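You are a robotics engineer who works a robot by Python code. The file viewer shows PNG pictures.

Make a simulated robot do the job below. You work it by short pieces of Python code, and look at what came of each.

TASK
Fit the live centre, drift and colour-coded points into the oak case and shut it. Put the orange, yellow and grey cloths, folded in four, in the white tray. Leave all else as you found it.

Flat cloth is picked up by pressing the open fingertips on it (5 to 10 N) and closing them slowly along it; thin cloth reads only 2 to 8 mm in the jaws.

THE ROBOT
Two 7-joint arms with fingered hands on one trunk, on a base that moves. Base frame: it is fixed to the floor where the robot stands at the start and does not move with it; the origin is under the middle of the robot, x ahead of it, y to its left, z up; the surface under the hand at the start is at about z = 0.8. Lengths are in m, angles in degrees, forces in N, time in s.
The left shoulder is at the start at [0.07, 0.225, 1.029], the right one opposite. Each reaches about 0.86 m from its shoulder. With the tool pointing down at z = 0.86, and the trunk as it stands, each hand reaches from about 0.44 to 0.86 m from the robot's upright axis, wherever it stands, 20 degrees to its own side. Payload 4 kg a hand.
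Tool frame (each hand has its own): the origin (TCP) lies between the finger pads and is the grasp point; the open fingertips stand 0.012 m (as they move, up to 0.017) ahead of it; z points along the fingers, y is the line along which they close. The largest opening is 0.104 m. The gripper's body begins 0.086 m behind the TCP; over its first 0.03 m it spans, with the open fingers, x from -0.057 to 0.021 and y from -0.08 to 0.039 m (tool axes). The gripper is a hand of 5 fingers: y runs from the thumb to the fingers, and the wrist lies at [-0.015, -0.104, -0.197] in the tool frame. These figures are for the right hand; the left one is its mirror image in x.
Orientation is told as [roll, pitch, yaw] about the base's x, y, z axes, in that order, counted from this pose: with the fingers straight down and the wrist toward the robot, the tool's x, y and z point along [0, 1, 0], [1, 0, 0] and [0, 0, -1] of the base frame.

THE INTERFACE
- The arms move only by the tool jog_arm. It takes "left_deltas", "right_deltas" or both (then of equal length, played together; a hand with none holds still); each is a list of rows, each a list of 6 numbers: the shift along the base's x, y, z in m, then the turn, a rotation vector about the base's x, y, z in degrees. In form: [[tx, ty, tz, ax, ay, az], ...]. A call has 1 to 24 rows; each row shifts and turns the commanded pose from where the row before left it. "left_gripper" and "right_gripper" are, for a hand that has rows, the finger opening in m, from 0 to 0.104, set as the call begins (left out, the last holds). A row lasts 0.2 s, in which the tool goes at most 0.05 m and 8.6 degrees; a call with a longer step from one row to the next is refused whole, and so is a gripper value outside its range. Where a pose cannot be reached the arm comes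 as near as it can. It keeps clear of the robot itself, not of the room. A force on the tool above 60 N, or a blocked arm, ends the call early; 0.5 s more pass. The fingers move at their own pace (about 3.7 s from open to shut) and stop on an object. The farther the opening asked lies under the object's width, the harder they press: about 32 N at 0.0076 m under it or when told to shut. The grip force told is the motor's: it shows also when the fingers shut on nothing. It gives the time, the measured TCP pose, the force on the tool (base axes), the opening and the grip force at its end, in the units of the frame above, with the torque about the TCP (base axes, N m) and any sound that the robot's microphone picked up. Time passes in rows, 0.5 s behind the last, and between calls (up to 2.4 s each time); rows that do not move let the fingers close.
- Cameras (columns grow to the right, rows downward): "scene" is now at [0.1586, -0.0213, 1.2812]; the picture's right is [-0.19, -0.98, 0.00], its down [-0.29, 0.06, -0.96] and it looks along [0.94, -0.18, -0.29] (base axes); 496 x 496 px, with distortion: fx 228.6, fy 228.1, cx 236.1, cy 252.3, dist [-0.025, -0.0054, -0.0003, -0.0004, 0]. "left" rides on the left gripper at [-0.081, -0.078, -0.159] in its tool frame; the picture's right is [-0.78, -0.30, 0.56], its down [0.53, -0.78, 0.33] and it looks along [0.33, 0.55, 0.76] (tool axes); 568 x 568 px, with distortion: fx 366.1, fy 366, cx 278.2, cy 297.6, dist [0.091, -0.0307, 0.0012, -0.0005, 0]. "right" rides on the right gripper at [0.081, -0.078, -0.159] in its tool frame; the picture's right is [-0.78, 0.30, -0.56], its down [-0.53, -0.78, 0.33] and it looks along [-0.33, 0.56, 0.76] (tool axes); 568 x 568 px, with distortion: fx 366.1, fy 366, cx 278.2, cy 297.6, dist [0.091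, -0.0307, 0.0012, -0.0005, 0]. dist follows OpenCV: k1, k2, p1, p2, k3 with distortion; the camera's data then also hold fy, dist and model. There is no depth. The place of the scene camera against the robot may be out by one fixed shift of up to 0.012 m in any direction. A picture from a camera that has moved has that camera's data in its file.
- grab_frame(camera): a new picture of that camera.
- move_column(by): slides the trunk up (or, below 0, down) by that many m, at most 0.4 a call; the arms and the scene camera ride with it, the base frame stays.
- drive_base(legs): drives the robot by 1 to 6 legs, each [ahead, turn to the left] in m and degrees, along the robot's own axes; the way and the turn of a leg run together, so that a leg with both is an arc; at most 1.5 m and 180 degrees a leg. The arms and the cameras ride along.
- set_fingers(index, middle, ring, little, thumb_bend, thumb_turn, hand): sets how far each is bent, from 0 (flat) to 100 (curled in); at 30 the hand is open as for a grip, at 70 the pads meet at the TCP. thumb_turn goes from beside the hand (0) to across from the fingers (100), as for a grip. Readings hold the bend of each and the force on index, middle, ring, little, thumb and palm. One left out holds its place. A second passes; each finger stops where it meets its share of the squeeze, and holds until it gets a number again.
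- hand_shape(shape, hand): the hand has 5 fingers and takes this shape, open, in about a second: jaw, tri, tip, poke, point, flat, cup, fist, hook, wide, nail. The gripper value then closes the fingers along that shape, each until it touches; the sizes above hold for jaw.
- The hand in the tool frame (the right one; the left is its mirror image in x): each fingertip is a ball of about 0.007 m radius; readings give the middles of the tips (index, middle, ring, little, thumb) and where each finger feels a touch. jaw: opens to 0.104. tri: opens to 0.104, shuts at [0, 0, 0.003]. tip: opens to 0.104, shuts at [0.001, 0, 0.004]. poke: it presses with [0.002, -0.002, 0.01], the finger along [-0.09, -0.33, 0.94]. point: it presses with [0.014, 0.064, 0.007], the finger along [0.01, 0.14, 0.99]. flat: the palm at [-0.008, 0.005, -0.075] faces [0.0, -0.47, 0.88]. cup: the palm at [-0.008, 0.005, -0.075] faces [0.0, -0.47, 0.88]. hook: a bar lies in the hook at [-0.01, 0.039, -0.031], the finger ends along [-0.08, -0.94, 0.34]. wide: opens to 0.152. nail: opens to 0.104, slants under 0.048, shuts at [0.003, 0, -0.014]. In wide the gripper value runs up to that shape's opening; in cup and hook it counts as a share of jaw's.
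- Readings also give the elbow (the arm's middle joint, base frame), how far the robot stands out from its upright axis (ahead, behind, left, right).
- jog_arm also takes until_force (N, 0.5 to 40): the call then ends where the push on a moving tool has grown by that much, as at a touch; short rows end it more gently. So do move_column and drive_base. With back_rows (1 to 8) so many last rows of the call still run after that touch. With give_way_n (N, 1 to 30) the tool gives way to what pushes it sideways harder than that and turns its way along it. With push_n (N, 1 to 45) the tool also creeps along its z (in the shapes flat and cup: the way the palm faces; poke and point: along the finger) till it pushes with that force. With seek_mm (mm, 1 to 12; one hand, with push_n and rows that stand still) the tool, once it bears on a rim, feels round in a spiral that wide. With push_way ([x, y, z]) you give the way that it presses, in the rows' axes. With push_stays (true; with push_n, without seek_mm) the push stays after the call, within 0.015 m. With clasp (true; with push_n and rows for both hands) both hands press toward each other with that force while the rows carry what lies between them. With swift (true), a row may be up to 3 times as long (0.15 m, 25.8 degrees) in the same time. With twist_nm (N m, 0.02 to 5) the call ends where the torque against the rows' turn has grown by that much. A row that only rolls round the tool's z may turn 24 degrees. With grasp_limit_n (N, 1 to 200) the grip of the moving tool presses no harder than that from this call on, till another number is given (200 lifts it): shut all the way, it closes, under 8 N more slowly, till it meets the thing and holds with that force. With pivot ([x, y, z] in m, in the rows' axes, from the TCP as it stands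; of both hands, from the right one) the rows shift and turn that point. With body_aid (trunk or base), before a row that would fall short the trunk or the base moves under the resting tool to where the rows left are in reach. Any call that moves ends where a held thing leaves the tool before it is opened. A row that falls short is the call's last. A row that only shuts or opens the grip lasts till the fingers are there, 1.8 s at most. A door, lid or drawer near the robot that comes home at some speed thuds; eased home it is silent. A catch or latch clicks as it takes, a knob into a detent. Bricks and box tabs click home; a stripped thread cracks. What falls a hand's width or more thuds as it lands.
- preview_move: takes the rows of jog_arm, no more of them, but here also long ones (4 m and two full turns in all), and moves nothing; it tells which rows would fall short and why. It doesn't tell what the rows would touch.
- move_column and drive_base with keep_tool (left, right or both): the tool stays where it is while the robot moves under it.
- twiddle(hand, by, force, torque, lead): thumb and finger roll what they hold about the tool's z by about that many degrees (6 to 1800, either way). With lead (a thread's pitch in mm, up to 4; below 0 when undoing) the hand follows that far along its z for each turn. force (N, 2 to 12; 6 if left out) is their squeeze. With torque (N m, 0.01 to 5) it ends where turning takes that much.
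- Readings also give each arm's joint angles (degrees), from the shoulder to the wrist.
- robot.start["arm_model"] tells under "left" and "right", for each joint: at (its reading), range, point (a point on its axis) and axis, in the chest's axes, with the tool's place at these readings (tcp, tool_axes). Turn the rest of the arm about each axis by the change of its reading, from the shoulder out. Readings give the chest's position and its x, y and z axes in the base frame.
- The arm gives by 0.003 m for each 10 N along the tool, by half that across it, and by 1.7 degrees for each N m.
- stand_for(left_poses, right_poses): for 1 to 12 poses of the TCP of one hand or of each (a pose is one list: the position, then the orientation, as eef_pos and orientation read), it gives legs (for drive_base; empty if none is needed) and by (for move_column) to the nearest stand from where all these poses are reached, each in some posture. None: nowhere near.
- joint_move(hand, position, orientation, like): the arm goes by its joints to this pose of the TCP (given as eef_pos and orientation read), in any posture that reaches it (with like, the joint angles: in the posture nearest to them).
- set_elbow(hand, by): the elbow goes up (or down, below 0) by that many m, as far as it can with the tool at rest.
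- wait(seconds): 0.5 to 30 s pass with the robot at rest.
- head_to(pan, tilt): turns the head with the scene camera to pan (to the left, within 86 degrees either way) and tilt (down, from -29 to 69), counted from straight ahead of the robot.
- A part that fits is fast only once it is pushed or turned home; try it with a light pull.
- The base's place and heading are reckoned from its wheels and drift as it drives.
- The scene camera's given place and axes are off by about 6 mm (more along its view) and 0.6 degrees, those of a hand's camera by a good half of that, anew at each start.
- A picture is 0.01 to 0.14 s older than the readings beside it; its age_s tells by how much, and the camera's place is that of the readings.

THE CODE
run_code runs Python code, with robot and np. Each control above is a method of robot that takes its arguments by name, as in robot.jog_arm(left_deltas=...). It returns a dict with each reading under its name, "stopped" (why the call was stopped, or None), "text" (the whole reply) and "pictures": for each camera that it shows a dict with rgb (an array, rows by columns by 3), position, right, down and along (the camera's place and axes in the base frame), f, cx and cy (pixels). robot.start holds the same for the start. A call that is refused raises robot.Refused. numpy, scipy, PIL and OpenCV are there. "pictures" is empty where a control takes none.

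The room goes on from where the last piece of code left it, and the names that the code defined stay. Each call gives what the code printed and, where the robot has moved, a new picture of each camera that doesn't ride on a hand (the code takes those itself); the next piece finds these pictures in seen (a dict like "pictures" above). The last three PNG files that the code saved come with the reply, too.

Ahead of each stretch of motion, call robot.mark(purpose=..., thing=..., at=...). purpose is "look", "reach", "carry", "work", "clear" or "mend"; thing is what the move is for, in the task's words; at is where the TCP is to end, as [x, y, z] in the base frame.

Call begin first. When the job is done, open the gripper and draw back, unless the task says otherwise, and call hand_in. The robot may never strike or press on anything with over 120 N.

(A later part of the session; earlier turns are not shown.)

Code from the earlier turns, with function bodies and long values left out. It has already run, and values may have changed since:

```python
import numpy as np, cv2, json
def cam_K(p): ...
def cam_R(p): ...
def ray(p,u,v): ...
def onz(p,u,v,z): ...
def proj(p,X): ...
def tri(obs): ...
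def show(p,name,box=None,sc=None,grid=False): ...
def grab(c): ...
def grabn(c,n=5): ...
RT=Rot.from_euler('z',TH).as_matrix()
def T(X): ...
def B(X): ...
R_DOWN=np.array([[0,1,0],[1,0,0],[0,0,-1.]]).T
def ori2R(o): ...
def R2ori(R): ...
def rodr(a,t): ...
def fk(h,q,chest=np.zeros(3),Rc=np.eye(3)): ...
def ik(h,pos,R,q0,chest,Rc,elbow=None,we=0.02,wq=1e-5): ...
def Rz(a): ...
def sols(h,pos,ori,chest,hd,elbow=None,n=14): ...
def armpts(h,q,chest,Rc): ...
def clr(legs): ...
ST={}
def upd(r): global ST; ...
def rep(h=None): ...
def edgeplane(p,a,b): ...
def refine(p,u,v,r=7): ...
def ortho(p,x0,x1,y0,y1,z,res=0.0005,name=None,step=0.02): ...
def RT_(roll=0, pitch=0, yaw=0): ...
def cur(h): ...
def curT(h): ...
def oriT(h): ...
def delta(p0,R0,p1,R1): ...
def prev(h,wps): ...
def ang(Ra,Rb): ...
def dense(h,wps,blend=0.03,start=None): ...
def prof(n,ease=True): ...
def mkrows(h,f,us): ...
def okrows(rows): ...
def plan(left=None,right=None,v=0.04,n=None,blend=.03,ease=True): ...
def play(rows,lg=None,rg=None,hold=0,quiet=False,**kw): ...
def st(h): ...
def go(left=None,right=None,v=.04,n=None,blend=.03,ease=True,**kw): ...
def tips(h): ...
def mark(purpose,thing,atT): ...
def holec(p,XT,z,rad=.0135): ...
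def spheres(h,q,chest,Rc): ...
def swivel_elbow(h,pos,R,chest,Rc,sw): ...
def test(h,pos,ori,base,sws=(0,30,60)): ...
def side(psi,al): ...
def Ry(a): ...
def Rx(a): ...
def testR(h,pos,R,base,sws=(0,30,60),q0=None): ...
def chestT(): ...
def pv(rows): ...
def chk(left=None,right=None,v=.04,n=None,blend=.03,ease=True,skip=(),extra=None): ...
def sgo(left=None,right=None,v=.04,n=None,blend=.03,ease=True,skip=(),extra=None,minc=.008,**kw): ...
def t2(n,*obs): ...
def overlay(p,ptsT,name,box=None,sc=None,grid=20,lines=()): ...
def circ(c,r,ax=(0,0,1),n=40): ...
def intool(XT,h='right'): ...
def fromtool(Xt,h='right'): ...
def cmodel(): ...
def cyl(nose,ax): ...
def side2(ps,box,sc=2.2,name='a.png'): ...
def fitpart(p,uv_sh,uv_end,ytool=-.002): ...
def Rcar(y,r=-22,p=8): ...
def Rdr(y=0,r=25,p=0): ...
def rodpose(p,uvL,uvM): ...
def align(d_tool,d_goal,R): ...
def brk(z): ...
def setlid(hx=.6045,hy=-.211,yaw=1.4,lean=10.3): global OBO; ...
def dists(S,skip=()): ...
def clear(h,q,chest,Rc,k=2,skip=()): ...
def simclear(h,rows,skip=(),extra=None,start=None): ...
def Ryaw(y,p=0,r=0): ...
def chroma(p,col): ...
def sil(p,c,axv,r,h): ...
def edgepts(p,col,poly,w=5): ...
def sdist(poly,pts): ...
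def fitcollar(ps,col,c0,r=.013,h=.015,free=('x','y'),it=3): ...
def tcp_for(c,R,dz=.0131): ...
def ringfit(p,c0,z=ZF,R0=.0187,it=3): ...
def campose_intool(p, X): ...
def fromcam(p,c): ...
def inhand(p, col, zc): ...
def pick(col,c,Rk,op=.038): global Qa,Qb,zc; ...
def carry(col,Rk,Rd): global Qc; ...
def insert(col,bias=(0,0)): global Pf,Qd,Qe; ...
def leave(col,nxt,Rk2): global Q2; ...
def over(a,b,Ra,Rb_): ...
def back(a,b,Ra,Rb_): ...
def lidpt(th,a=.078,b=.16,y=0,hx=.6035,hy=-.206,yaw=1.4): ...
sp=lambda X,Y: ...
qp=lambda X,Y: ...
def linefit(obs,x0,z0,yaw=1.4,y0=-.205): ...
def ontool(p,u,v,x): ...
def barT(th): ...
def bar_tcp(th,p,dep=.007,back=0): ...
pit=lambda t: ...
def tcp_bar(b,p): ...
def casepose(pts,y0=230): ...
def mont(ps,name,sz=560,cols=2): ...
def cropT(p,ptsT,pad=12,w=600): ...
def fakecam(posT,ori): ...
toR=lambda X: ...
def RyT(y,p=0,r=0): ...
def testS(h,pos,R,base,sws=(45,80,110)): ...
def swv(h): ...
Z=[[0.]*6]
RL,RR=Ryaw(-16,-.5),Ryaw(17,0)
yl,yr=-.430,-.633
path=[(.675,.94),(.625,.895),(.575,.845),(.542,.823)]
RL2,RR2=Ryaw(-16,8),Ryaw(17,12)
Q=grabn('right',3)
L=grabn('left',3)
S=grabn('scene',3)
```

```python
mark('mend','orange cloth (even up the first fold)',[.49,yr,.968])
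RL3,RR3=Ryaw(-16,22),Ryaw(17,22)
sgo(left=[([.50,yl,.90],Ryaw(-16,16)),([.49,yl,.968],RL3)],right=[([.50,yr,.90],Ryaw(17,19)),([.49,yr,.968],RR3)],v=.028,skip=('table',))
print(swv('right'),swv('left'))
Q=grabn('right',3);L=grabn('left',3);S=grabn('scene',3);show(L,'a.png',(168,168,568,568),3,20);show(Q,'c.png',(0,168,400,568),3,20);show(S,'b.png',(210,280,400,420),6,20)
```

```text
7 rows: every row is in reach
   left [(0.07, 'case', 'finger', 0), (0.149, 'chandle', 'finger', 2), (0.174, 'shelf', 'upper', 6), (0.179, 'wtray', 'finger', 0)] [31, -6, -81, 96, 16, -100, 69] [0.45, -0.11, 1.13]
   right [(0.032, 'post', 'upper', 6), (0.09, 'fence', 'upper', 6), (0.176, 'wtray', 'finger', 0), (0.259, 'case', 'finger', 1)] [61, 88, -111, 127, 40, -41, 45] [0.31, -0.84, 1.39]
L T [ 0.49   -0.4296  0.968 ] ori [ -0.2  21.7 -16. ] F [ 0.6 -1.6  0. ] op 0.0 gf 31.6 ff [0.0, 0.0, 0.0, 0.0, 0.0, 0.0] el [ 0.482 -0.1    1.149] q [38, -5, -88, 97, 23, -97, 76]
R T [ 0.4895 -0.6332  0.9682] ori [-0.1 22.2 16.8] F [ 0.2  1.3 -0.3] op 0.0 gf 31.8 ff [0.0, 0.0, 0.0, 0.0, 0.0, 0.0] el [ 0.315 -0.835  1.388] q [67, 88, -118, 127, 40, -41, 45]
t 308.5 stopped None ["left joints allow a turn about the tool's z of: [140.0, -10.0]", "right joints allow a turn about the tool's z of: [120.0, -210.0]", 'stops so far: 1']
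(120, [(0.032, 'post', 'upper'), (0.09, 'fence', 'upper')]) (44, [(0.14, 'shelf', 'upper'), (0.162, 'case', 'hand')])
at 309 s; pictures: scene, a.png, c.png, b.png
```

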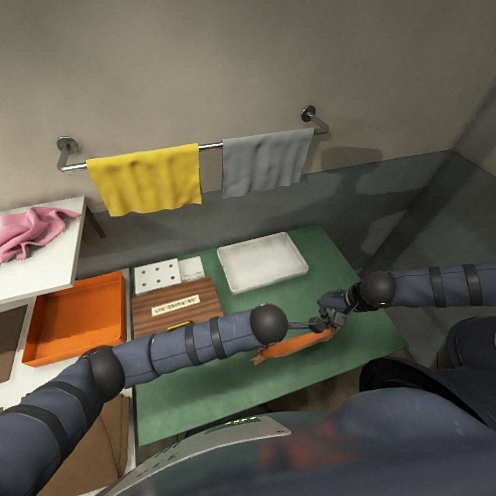

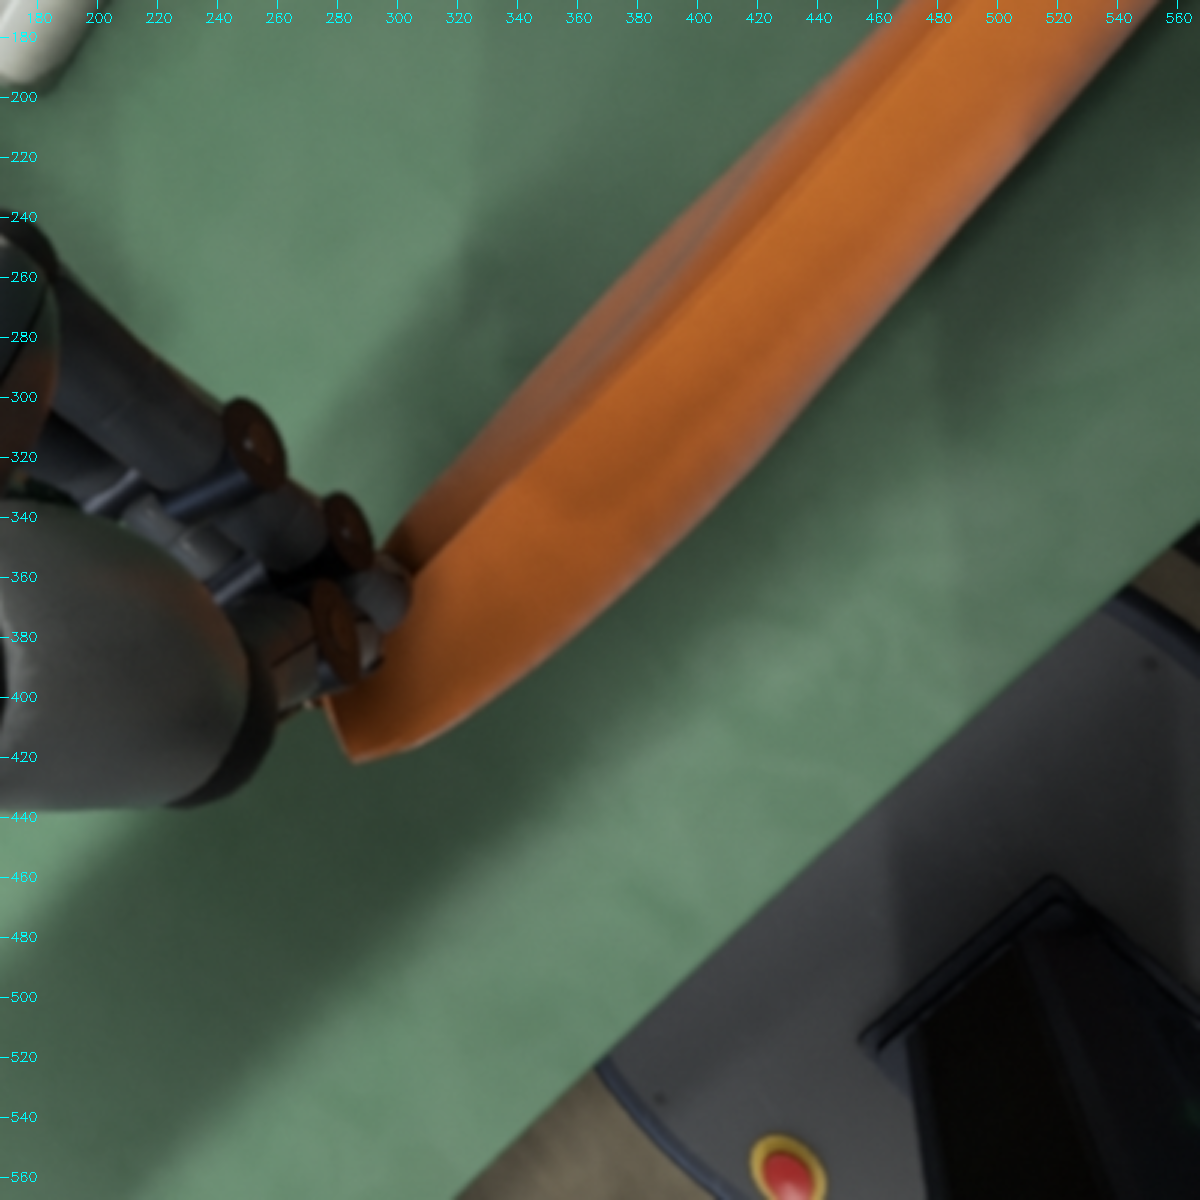

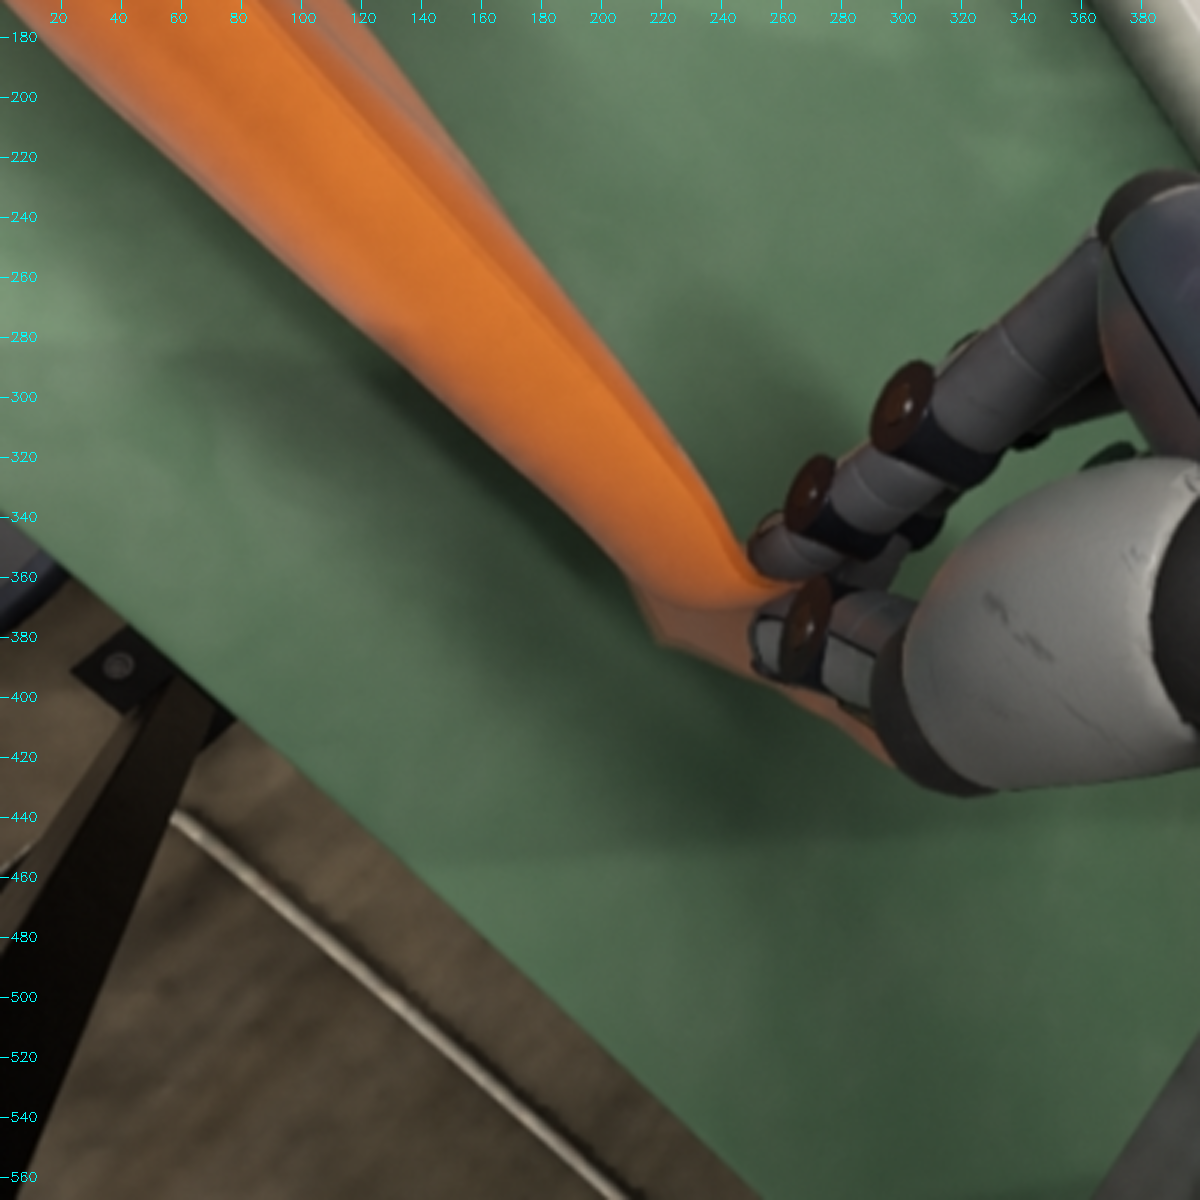

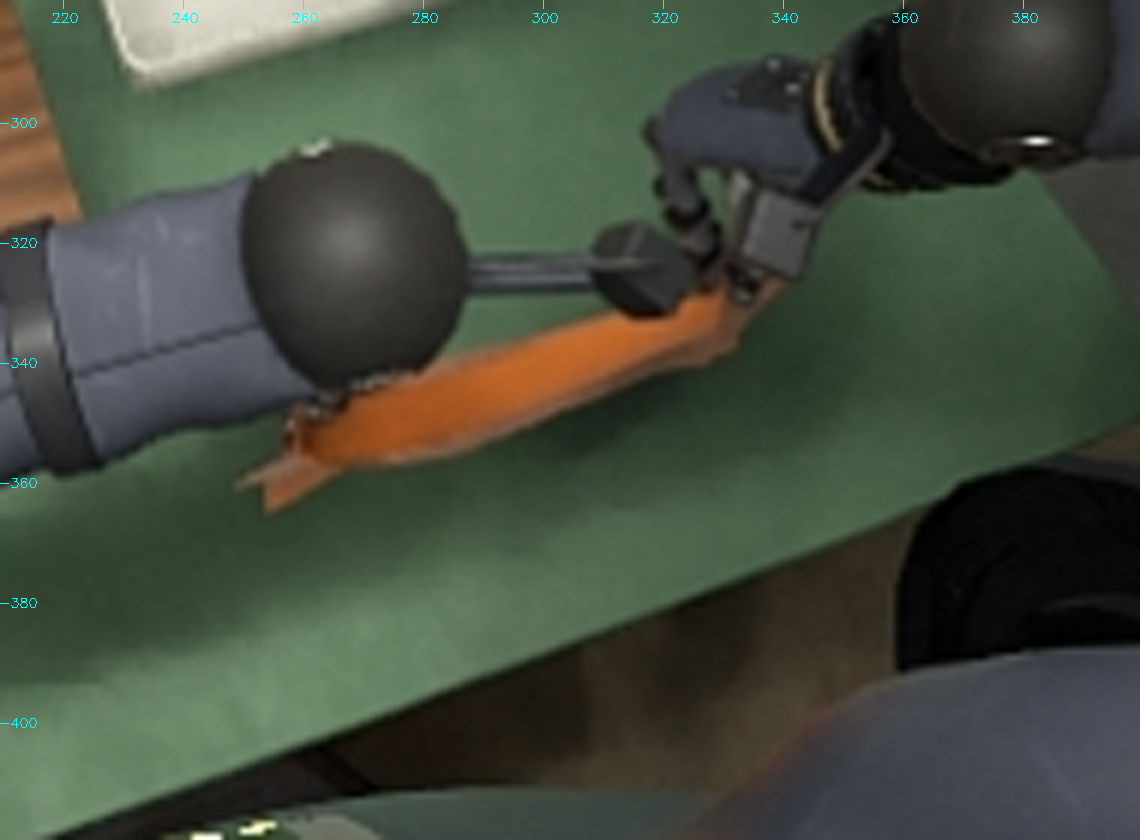

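```python
def Rw(yaw,p): return RT@Ry(p)@Rz(yaw)@R_DOWN
path=[(.51,.947,27),(.555,.90,37),(.60,.853,46),(.628,.830,48)]
mark('work','orange cloth (first fold)',[.628,yr,.83])
sgo(left=[([x,yl-.004,z],Rw(-16,p)) for x,z,p in path],right=[([x,yr-.004,z],Rw(17,p)) for x,z,p in path],v=.024,blend=.03,skip=('table',))
print(swv('right'),swv('left'))
Q=grabn('right',3);L=grabn('left',3);side2((L,Q),(0,0,568,568),sc=1.25);S=grabn('scene',3);ortho(S,.42,.78,-.74,-.34,.803,.0005,'b.png',.04)
```

```text
11 rows: left hand would fall short: row 9, 10, 11 (row 9: the arm would meet the robot's body; short by 0.019 m and 2.0 degrees; the last pose is in reach with the trunk moved by -0.15 m; with body_aid the robot looks for a place from which the rows are in reach)
   left [(0.012, 'case', 'hand', 10), (0.031, 'wtray', 'hand', 10), (0.109, 'chandle', 'hand', 10), (0.138, 'shelf', 'upper', 4)] [48, -23, -90, 17, 77, -58, 27] [0.5, -0.2, 1.21]
   right [(0.018, 'wtray', 'hand', 10), (0.035, 'post', 'upper', 0), (0.092, 'fence', 'upper', 0), (0.164, 'cloths', 'fore', 10)] [56, 43, -107, 53, 109, -53, -10] [0.5, -0.71, 1.26]
Traceback (most recent call last):
  File "code142", line 4, in <module>
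    sgo(left=[([x,yl-.004,z],Rw(-16,p)) for x,z,p in path],right=[([x,yr-.004,z],Rw(17,p)) for x,z,p in path],v=.024,blend=.03,skip=('table',))
    ~~~^^^^^^^^^^^^^^^^^^^^^^^^^^^^^^^^^^^^^^^^^^^^^^^^^^^^^^^^^^^^^^^^^^^^^^^^^^^^^^^^^^^^^^^^^^^^^^^^^^^^^^^^^^^^^^^^^^^^^^^^^^^^^^^^^^^^^^^^
  File "code31", line 40, in sgo
    if not ok or m<minc: raise RuntimeError('not played')
                         ^^^^^^^^^^^^^^^^^^^^^^^^^^^^^^^^
RuntimeError: not played
at 309 s; pictures: scene
```

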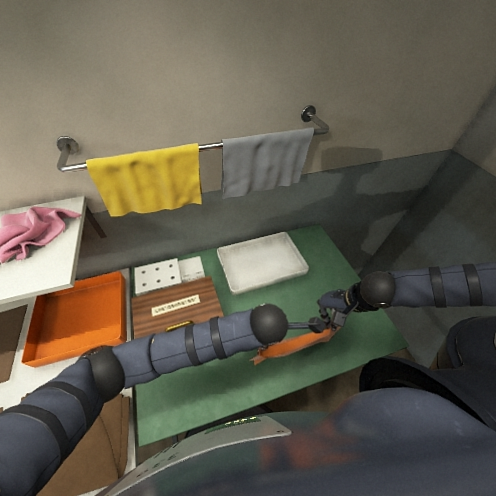

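```python
for pe,xe,dy,ywl in ((38,.615,0,-16),(35,.615,.0,-22),(30,.615,0,-20),(40,.605,0.005,-22)):
    path=[(.505,.947,24),(.545,.90,24+(pe-24)*.5),(xe-.027,.853,pe-1),(xe,.828,pe)]
    print(pe,xe,dy,ywl)
    chk(left=[([x,yl+dy,z],Rw(ywl,p)) for x,z,p in path],right=[([x,yr+dy,z],Rw(17,p)) for x,z,p in path],v=.024,blend=.03,skip=('table',))
```

```text
38 0.615 0 -16
11 rows: left hand would fall short: row 10 (row 10: the arm would meet the robot's body; short by 0.004 m and 0.0 degrees; the last pose is in reach with the trunk moved by -0.05 m; with body_aid the robot looks for a place from which the rows are in reach)
   left [(0.017, 'case', 'hand', 10), (0.042, 'wtray', 'hand', 10), (0.111, 'chandle', 'hand', 10), (0.138, 'shelf', 'upper', 3)] [41, -16, -75, 36, 46, -62, 39] [0.49, -0.16, 1.17]
   right [(0.034, 'post', 'upper', 0), (0.042, 'wtray', 'hand', 10), (0.092, 'fence', 'upper', 0), (0.2, 'cloths', 'fore', 10)] [58, 51, -112, 69, 100, -38, 0] [0.48, -0.75, 1.28]
35 0.615 0.0 -22
11 rows: every row is in reach
   left [(0.017, 'case', 'hand', 10), (0.045, 'wtray', 'hand', 10), (0.108, 'chandle', 'hand', 10), (0.133, 'shelf', 'upper', 4)] [40, -13, -77, 42, 47, -59, 36] [0.49, -0.14, 1.17]
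   right [(0.034, 'post', 'upper', 0), (0.047, 'wtray', 'hand', 10), (0.092, 'fence', 'upper', 0), (0.208, 'cloths', 'fore', 10)] [58, 53, -113, 72, 97, -34, 3] [0.47, -0.75, 1.29]
30 0.615 0 -20
11 rows: every row is in reach
   left [(0.018, 'case', 'hand', 10), (0.048, 'wtray', 'finger', 10), (0.109, 'chandle', 'hand', 10), (0.135, 'shelf', 'upper', 4)] [39, -10, -80, 48, 40, -58, 45] [0.49, -0.13, 1.16]
   right [(0.034, 'post', 'upper', 0), (0.05, 'wtray', 'finger', 10), (0.092, 'fence', 'upper', 0), (0.224, 'cloths', 'fore', 10)] [59, 55, -115, 77, 90, -28, 9] [0.46, -0.76, 1.29]
40 0.605 0.005 -22
11 rows: every row is in reach
   left [(0.012, 'case', 'hand', 10), (0.046, 'wtray', 'hand', 10), (0.102, 'chandle', 'hand', 10), (0.132, 'shelf', 'upper', 4)] [40, -14, -75, 38, 52, -61, 32] [0.49, -0.15, 1.17]
   right [(0.035, 'post', 'upper', 0), (0.048, 'wtray', 'hand', 10), (0.092, 'fence', 'upper', 0), (0.203, 'cloths', 'fore', 10)] [58, 51, -112, 70, 100, -40, 1] [0.48, -0.75, 1.28]
at 309 s; pictures: scene
```

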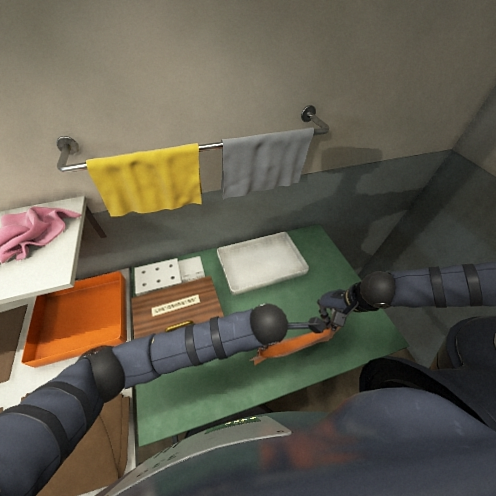

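```python
pe,xe,ywl=30,.625,-20
path=[(.51,.947,24),(.555,.90,27),(xe-.027,.853,pe),(xe,.826,pe)]
sgo(left=[([x,yl,z],Rw(ywl,p)) for x,z,p in path],right=[([x,yr,z],Rw(17,p)) for x,z,p in path],v=.024,blend=.03,skip=('table',))
print(swv('right'),swv('left'))
Q=grabn('right',3);L=grabn('left',3);side2((L,Q),(0,0,568,568),sc=1.25);S=grabn('scene',3);ortho(S,.42,.78,-.74,-.34,.803,.0005,'b.png',.04)
```

```text
11 rows: every row is in reach
   left [(0.018, 'case', 'hand', 10), (0.038, 'wtray', 'finger', 10), (0.109, 'chandle', 'hand', 10), (0.133, 'shelf', 'upper', 5)] [40, -12, -79, 45, 41, -57, 42] [0.49, -0.14, 1.16]
   right [(0.035, 'post', 'upper', 0), (0.04, 'wtray', 'finger', 10), (0.092, 'fence', 'upper', 0), (0.216, 'cloths', 'fore', 10)] [58, 54, -114, 74, 92, -29, 6] [0.47, -0.76, 1.29]
L T [ 0.6251 -0.4304  0.8265] ori [-10.9  28.4 -22.9] F [ 0.4 -1.9 -0.6] op 0.0 gf 31.8 ff [0.0, 0.0, 0.0, 0.0, 0.0, 0.1] el [ 0.494 -0.141  1.17 ] q [41, -12, -82, 44, 44, -56, 43]
R T [ 0.6259 -0.6326  0.8255] ori [ 9.9 28.5 19.8] F [-1.1  0.4 -0.6] op 0.0 gf 32.0 ff [0.1, 0.1, 0.1, 0.0, 0.0, 0.0] el [ 0.471 -0.756  1.292] q [60, 53, -116, 74, 95, -28, 5]
t 311.8 stopped None ["left joints allow a turn about the tool's z of: [30.0, 0.0]", "right joints allow a turn about the tool's z of: [0.0, 0.0]", 'stops so far: 1']
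(126, [(0.044, 'wtray', 'hand'), (0.091, 'post', 'upper')]) (52, [(0.019, 'case', 'hand'), (0.044, 'wtray', 'hand')])
at 312 s; pictures: scene, a.png, b.png
```

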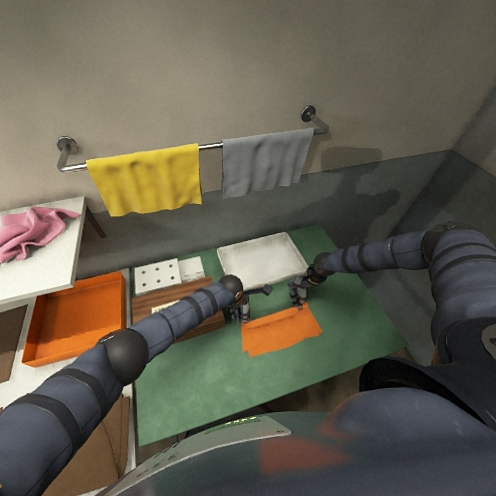

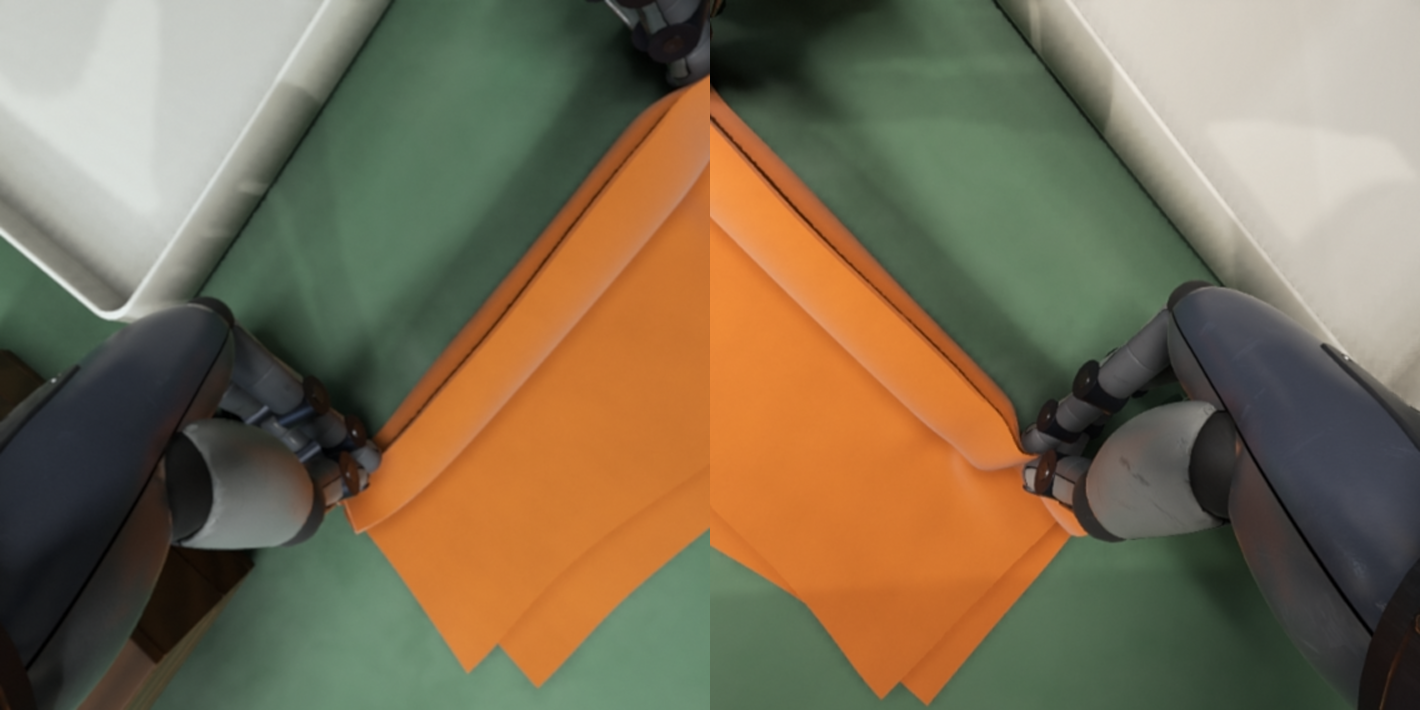

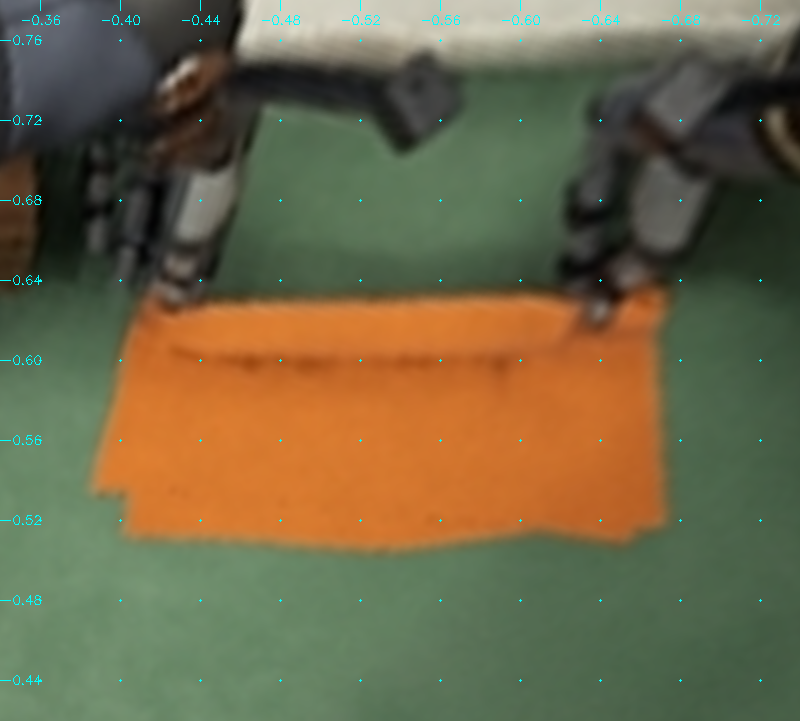

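```python
mark('clear','orange cloth',[.64,-.63,.90])
play({'left':Z*3,'right':Z*3},lg=.022,rg=.022,quiet=True)
sgo(left=[([.632,yl,.86],Rw(-20,24)),([.59,-.36,.985],Ryaw(-25,0))],right=[([.633,yr,.86],Rw(17,24)),([.63,-.61,.925],Ryaw(45,0))],v=.035,blend=.02,skip=('table',),rg=.055)
print(swv('right'),swv('left'))
Q=grabn('right',3);L=grabn('left',3);side2((L,Q),(0,0,568,568),sc=1.25);S=grabn('scene',3);ortho(S,.42,.78,-.74,-.34,.803,.0005,'b.png',.04)
```

```text
9 rows: every row is in reach
   left [(0.02, 'case', 'finger', 3), (0.04, 'wtray', 'finger', 0), (0.097, 'chandle', 'finger', 5), (0.107, 'shelf', 'upper', 5)] [44, 14, -90, 110, 10, -81, 70] [0.5, 0.01, 1.17]
   right [(0.041, 'wtray', 'finger', 0), (0.065, 'post', 'upper', 8), (0.125, 'fence', 'upper', 8), (0.216, 'cloths', 'fore', 0)] [67, 73, -118, 100, 93, -7, -29] [0.4, -0.81, 1.35]
L T [ 0.59   -0.3603  0.9851] ori [ -0.3  -0.2 -25.2] F [-0.2 -0.6 -0.2] op 0.0241 gf 0.0 ff [0.0, 0.1, 0.1, 0.0, 0.1, 0.1] el [0.509 0.01  1.177] q [45, 14, -91, 110, 10, -80, 71]
R T [ 0.631  -0.6104  0.9248] ori [-0.1 -0.2 44.7] F [-2.6  1.9  0.6] op 0.0547 gf 0.1 ff [0.1, 0.1, 0.1, 0.0, 0.0, 0.1] el [ 0.396 -0.814  1.352] q [67, 73, -118, 100, 92, -7, -28]
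t 315.5 stopped None ["left joints allow a turn about the tool's z of: [70.0, -50.0]", "right joints allow a turn about the tool's z of: [0.0, 0.0]", 'stops so far: 1']
(124, [(0.064, 'post', 'upper'), (0.125, 'fence', 'upper')]) (58, [(0.104, 'shelf', 'upper'), (0.14, 'chandle', 'hand')])
at 315 s; pictures: scene, a.png, b.png
```

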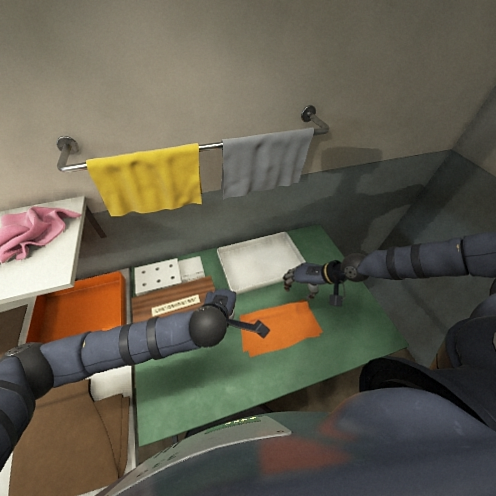

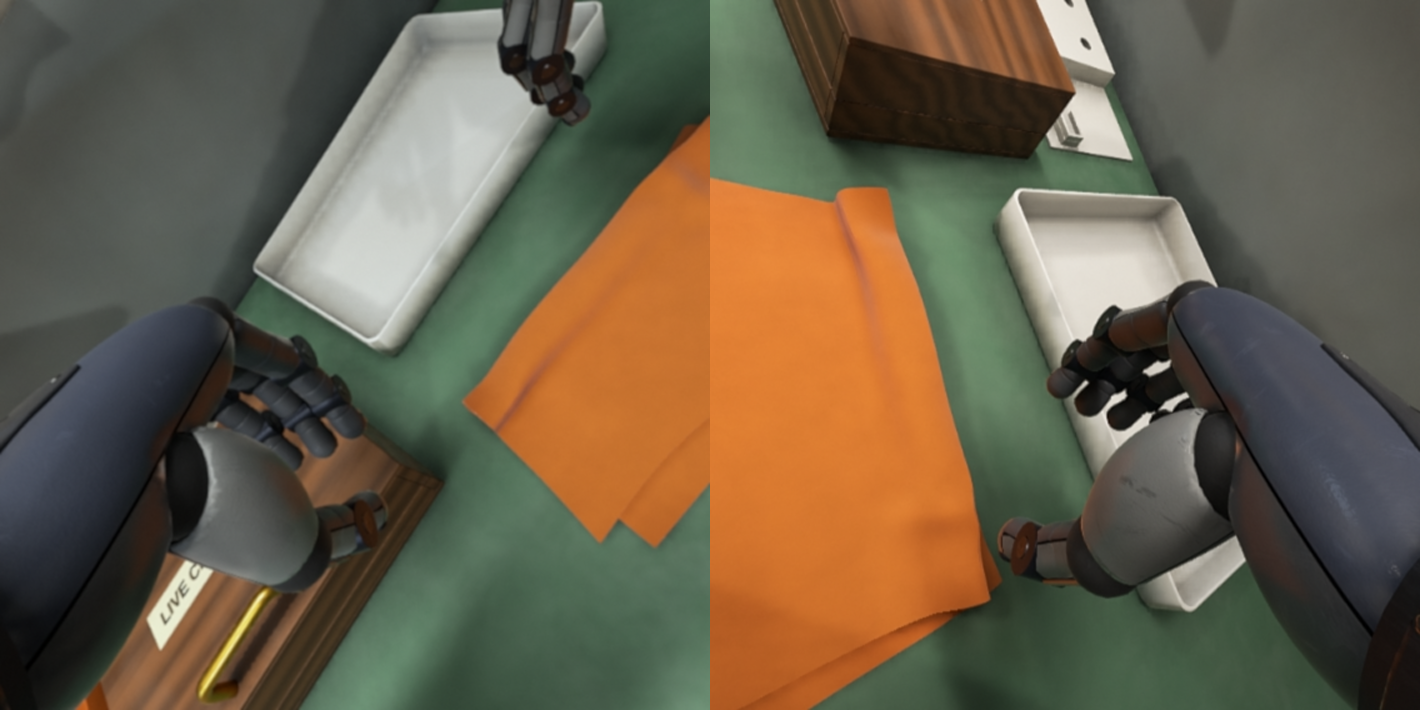

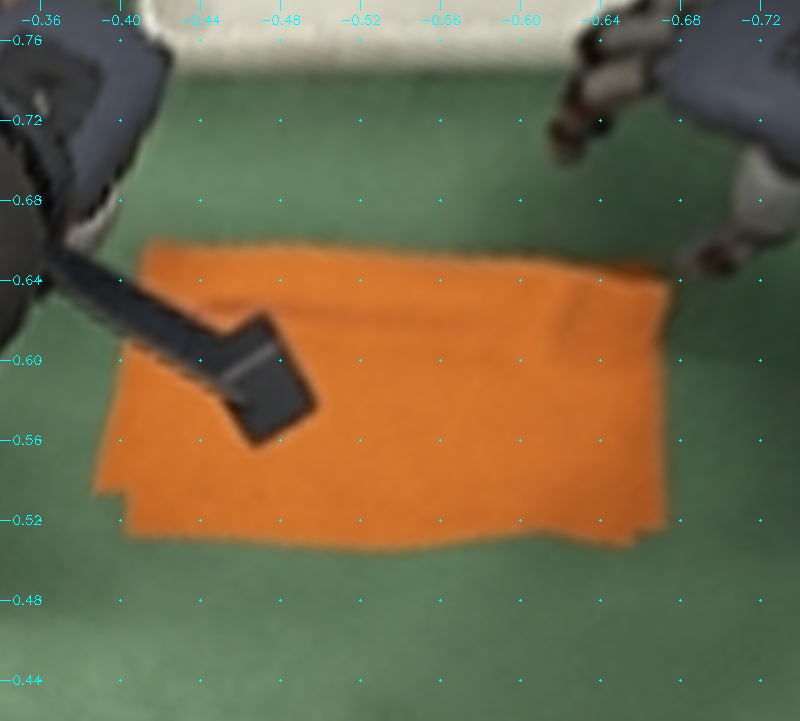

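```python
R90=Ryaw(90)
P2=np.array([.581,-.538,.8])
rows,ok,m=chk(left=[([.62,-.25,1.16],Ryaw(-20,-10))],right=[(P2+[0,0,.155],R90)],v=.045)
base=(.214,-.282,1,1.282)
testS('right',P2+[0,0,.012],RyT(90),base,sws=(100,120,140))
testS('right',[.84,-.71,.97],RyT(90,15),base,sws=(80,110))
testS('right',[.84,-.575,.828],RyT(90,30),base,sws=(80,110))
```

```text
8 rows: every row is in reach
   left [(0.097, 'shelf', 'upper', 3), (0.106, 'case', 'finger', 0), (0.107, 'chandle', 'finger', 0), (0.186, 'table', 'finger', 0)] [57, 32, -76, 139, 22, -93, 70] [0.52, 0.11, 1.25]
   right [(0.062, 'post', 'upper', 1), (0.097, 'wtray', 'finger', 0), (0.113, 'table', 'finger', 0), (0.122, 'fence', 'upper', 1)] [62, 70, -104, 105, 113, -36, -79] [0.41, -0.81, 1.34]
r [ 0.581 -0.538  0.812] d 0.43 W [ 0.38 -0.37 -0.27] sw100 e0.000 [36, 67, -74, 102, 103, -43, -77] post 0.061 | sw120 e0.000 [73, 65, -122, 102, 124, -29, -87] post 0.079 | sw140 e0.002 [90, 57, -147, 102, -27, 20, 71] post 0.091
r [ 0.84 -0.71  0.97] d 0.63 W [ 0.63 -0.49 -0.09] sw80 e0.000 [76, 39, -73, 30, 99, -88, -100] post 0.106 | sw110 e0.000 [85, 39, -107, 30, 128, -81, -103] post 0.106
r [ 0.84  -0.575  0.828] d 0.62 W [ 0.64 -0.3  -0.23] sw80 e0.000 [63, 25, -76, 40, 80, -71, -77] post 0.106 | sw110 e0.000 [74, 25, -108, 40, 108, -61, -78] post 0.106
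at 315 s; pictures: scene
```

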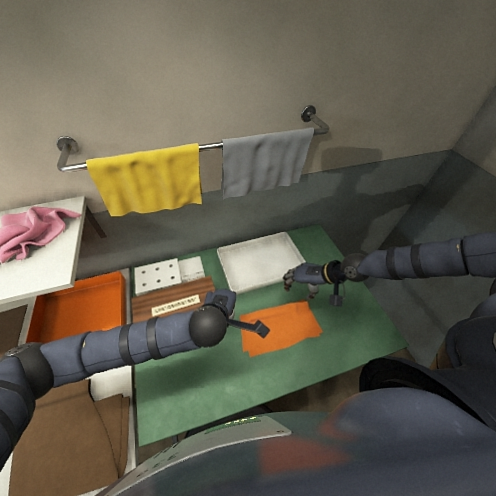

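```python
mark('reach','orange cloth (second fold)',P2+[0,0,.014])
sgo(left=[([.66,-.28,1.14],Ryaw(-20,-10))],right=[(P2+[0,0,.155],R90)],v=.045,rg=.06)
print(swv('right'),swv('left'))
ch,Rc=chestT()
for h in ('left','right'): print(clear(h,np.array(ST[h+'_joint angles']),ch-[0,0,.125],Rc,k=3))
Q=grabn('right',3);ortho(Q,.46,.72,-.70,-.36,.805,.0004,'a.png',.02)
```

```text
8 rows: every row is in reach
   left [(0.091, 'shelf', 'upper', 4), (0.104, 'case', 'finger', 0), (0.108, 'chandle', 'finger', 0), (0.163, 'cloths', 'finger', 7)] [57, 28, -77, 128, 20, -88, 68] [0.53, 0.08, 1.25]
   right [(0.062, 'post', 'upper', 1), (0.097, 'wtray', 'finger', 0), (0.113, 'table', 'finger', 0), (0.122, 'fence', 'upper', 1)] [62, 70, -104, 105, 113, -36, -79] [0.41, -0.81, 1.34]
L T [ 0.6603 -0.28    1.1404] ori [  0.3 -10.  -20.1] F [-0.8 -0.2  1. ] op 0.0241 gf 0.1 ff [0.1, 0.0, 0.0, 0.0, 0.1, 0.0] el [0.536 0.084 1.25 ] q [58, 28, -78, 128, 20, -88, 68]
R T [ 0.5804 -0.5384  0.9548] ori [ 0.1  0.1 90.3] F [ 1.1  0.3 -0.2] op 0.0608 gf 0.0 ff [0.0, 0.0, 0.0, 0.0, 0.0, 0.1] el [ 0.41  -0.805  1.34 ] q [63, 69, -105, 105, 113, -36, -79]
t 317.5 stopped None ["left joints allow a turn about the tool's z of: [240.0, -30.0]", "right joints allow a turn about the tool's z of: [20.0, -180.0]", 'stops so far: 1']
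(112, [(0.07, 'post', 'upper'), (0.13, 'fence', 'upper')]) (66, [(0.095, 'shelf', 'upper'), (0.178, 'cloths', 'hand')])
[(0.079, 'shelf', 'upper'), (0.144, 'chandle', 'hand'), (0.177, 'case', 'hand')]
[(0.07, 'post', 'upper'), (0.074, 'table', 'hand'), (0.118, 'wtray', 'hand')]
at 317 s; pictures: scene, a.png
```

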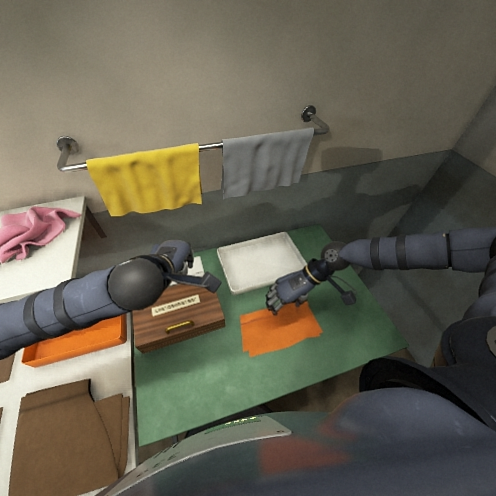

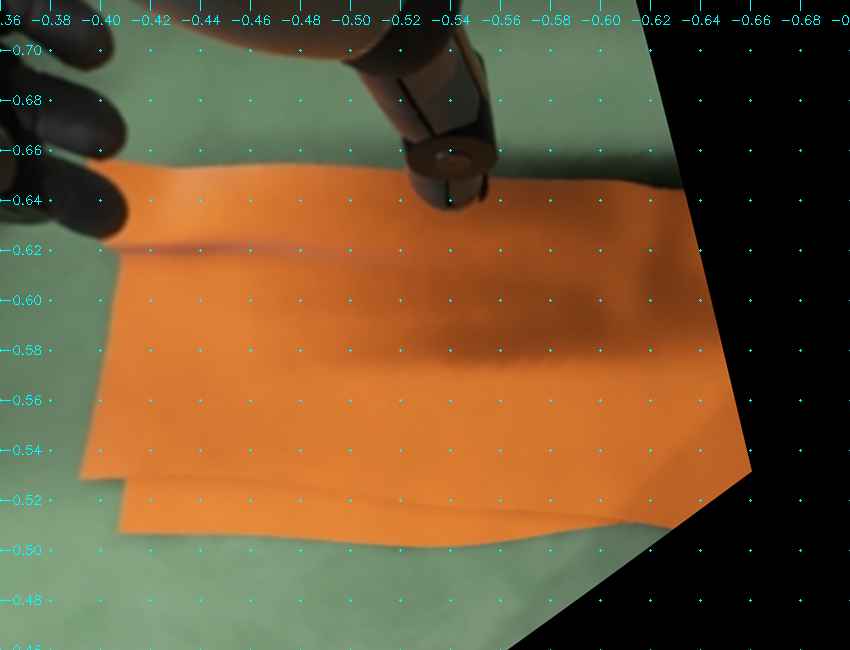

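```python
r=upd(robot.move_column(by=-.125));print(r['stopped']);st('right')
d=B(np.array([.581,-.541,.8175])-curT('right'))
play({'right':[[*map(float,d),0,0,0]]+Z*3},push_n=9)
mark('work','orange cloth (pinch)',P2+[0,0,.014])
play({'right':Z*3},rg=0,push_n=9)
print(ST['right_fingertips'])
Q=grabn('right',3);show(Q,'a.png',None,2);S=grabn('scene',3);ortho(S,.42,.78,-.74,-.34,.803,.0005,'b.png',.04)
```

```text
None
R T [ 0.5802 -0.5378  0.8308] ori [ 0.1  0.1 90.2] F [-0.9  0.6  0.4] op 0.0608 gf 0.1 ff [0.0, 0.0, 0.0, 0.0, 0.0, 0.0] el [ 0.41  -0.805  1.216] q [63, 69, -106, 105, 113, -36, -79]
R T [ 0.5811 -0.5401  0.8127] ori [ 0.  -0.1 90.3] F [-2.7  0.3 10.7] op 0.0608 gf 0.0 ff [0.0, 0.1, 0.1, 0.0, 0.1, 0.1] el [ 0.415 -0.802  1.206] q [60, 68, -105, 102, 115, -34, -82]
t 320.6 stopped None ["right joints allow a turn about the tool's z of: [20.0, -180.0]", 'stops so far: 1']
R T [ 0.5827 -0.5402  0.8133] ori [-0.1  0.  90.2] F [ 0.5 -0.2  9.3] op 0.0 gf 32.1 ff [0.1, 0.1, 0.1, 0.0, 0.0, 0.1] el [ 0.415 -0.802  1.206] q [60, 68, -105, 102, 115, -35, -82]
t 324.4 stopped None ["right joints allow a turn about the tool's z of: [20.0, -180.0]", 'stops so far: 1']
[[0.0058, 0.0025, 0.0041], [-0.007, 0.0029, 0.0041], [-0.0277, 0.0003, 0.0006], [-0.0417, 0.0025, -0.0119], [0.001, -0.0107, 0.0035]]
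at 324 s; pictures: scene, a.png, b.png
```

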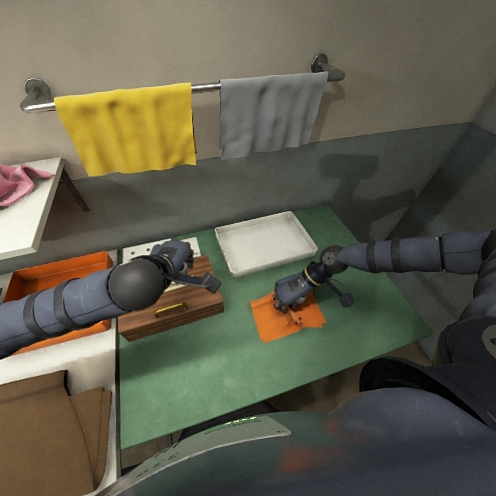

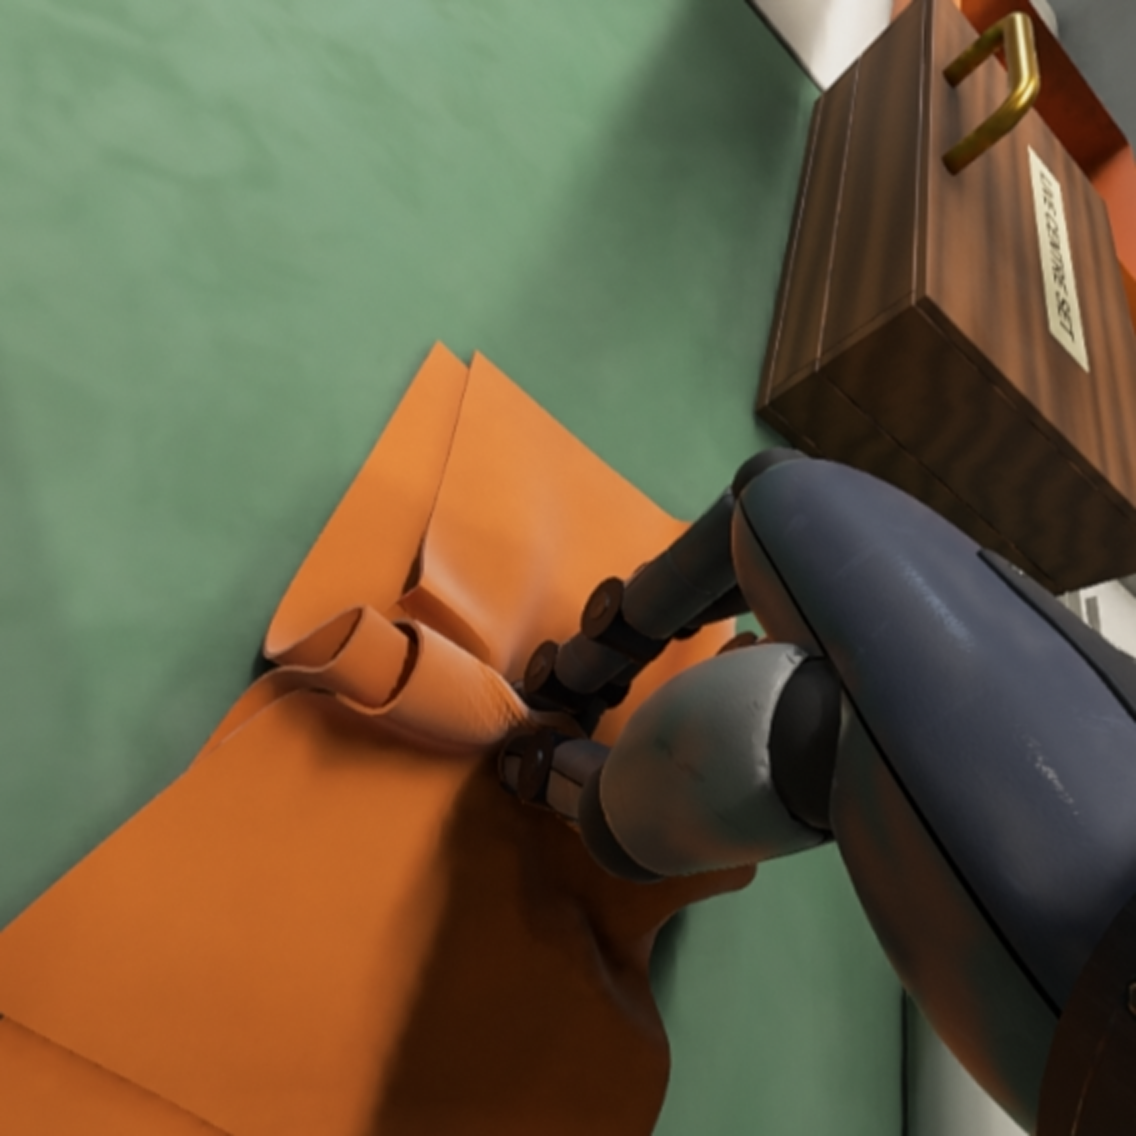

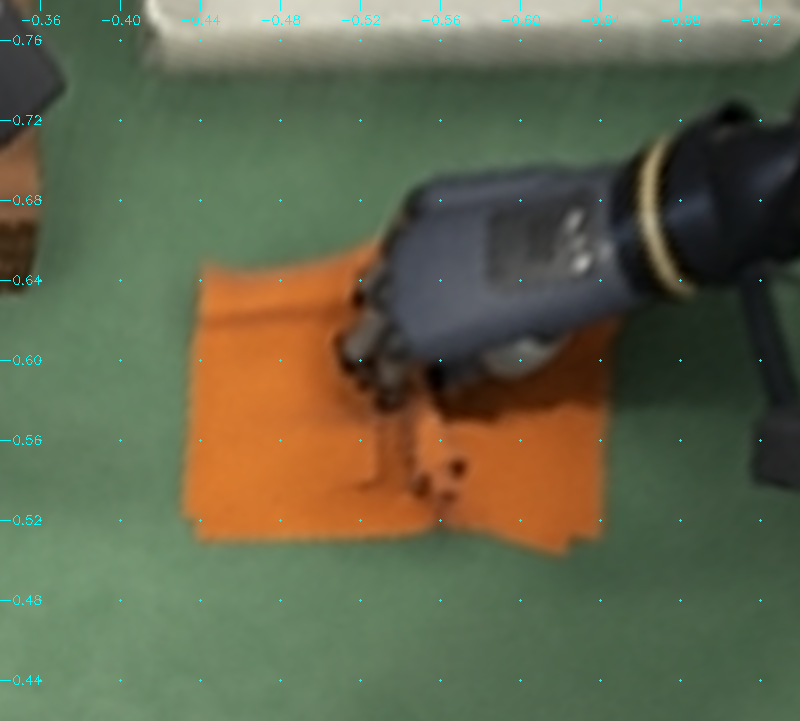

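```python
mark('carry','orange cloth',[.84,-.57,.83])
sgo(right=[([.584,-.541,.90],R90),([.62,-.55,.985],Ryaw(90,5))],v=.028,skip=('table',))
print(ST['right_fingertips'],swv('right'))
Q=grabn('right',3);L=grabn('left',3);side2((L,Q),(0,0,568,568),sc=1.25);S=grabn('scene',3);show(S,'b.png',(220,220,380,360),7,20)
```

```text
9 rows: every row is in reach
   right [(0.061, 'post', 'upper', 5), (0.107, 'wtray', 'finger', 0), (0.121, 'fence', 'upper', 4), (0.138, 'case', 'finger', 0)] [81, 75, -97, 114, 110, -58, -61] [0.39, -0.82, 1.26]
R T [ 0.6185 -0.5516  0.9803] ori [ 0.5  5.2 90. ] F [ 0.2  1.2 -2.1] op 0.0 gf 32.7 ff [0.0, 0.1, 0.0, 0.0, 0.0, 0.0] el [ 0.394 -0.818  1.262] q [80, 76, -97, 114, 110, -58, -60]
t 326.6 stopped None ["right joints allow a turn about the tool's z of: [180.0, -150.0]", 'stops so far: 1']
[[0.0071, 0.0033, 0.0044], [-0.007, 0.0029, 0.0041], [-0.0277, 0.0003, 0.0006], [-0.0417, 0.0025, -0.0119], [0.001, -0.0107, 0.0035]] (98, [(0.063, 'post', 'upper'), (0.124, 'fence', 'upper')])
at 327 s; pictures: scene, a.png, b.png
```

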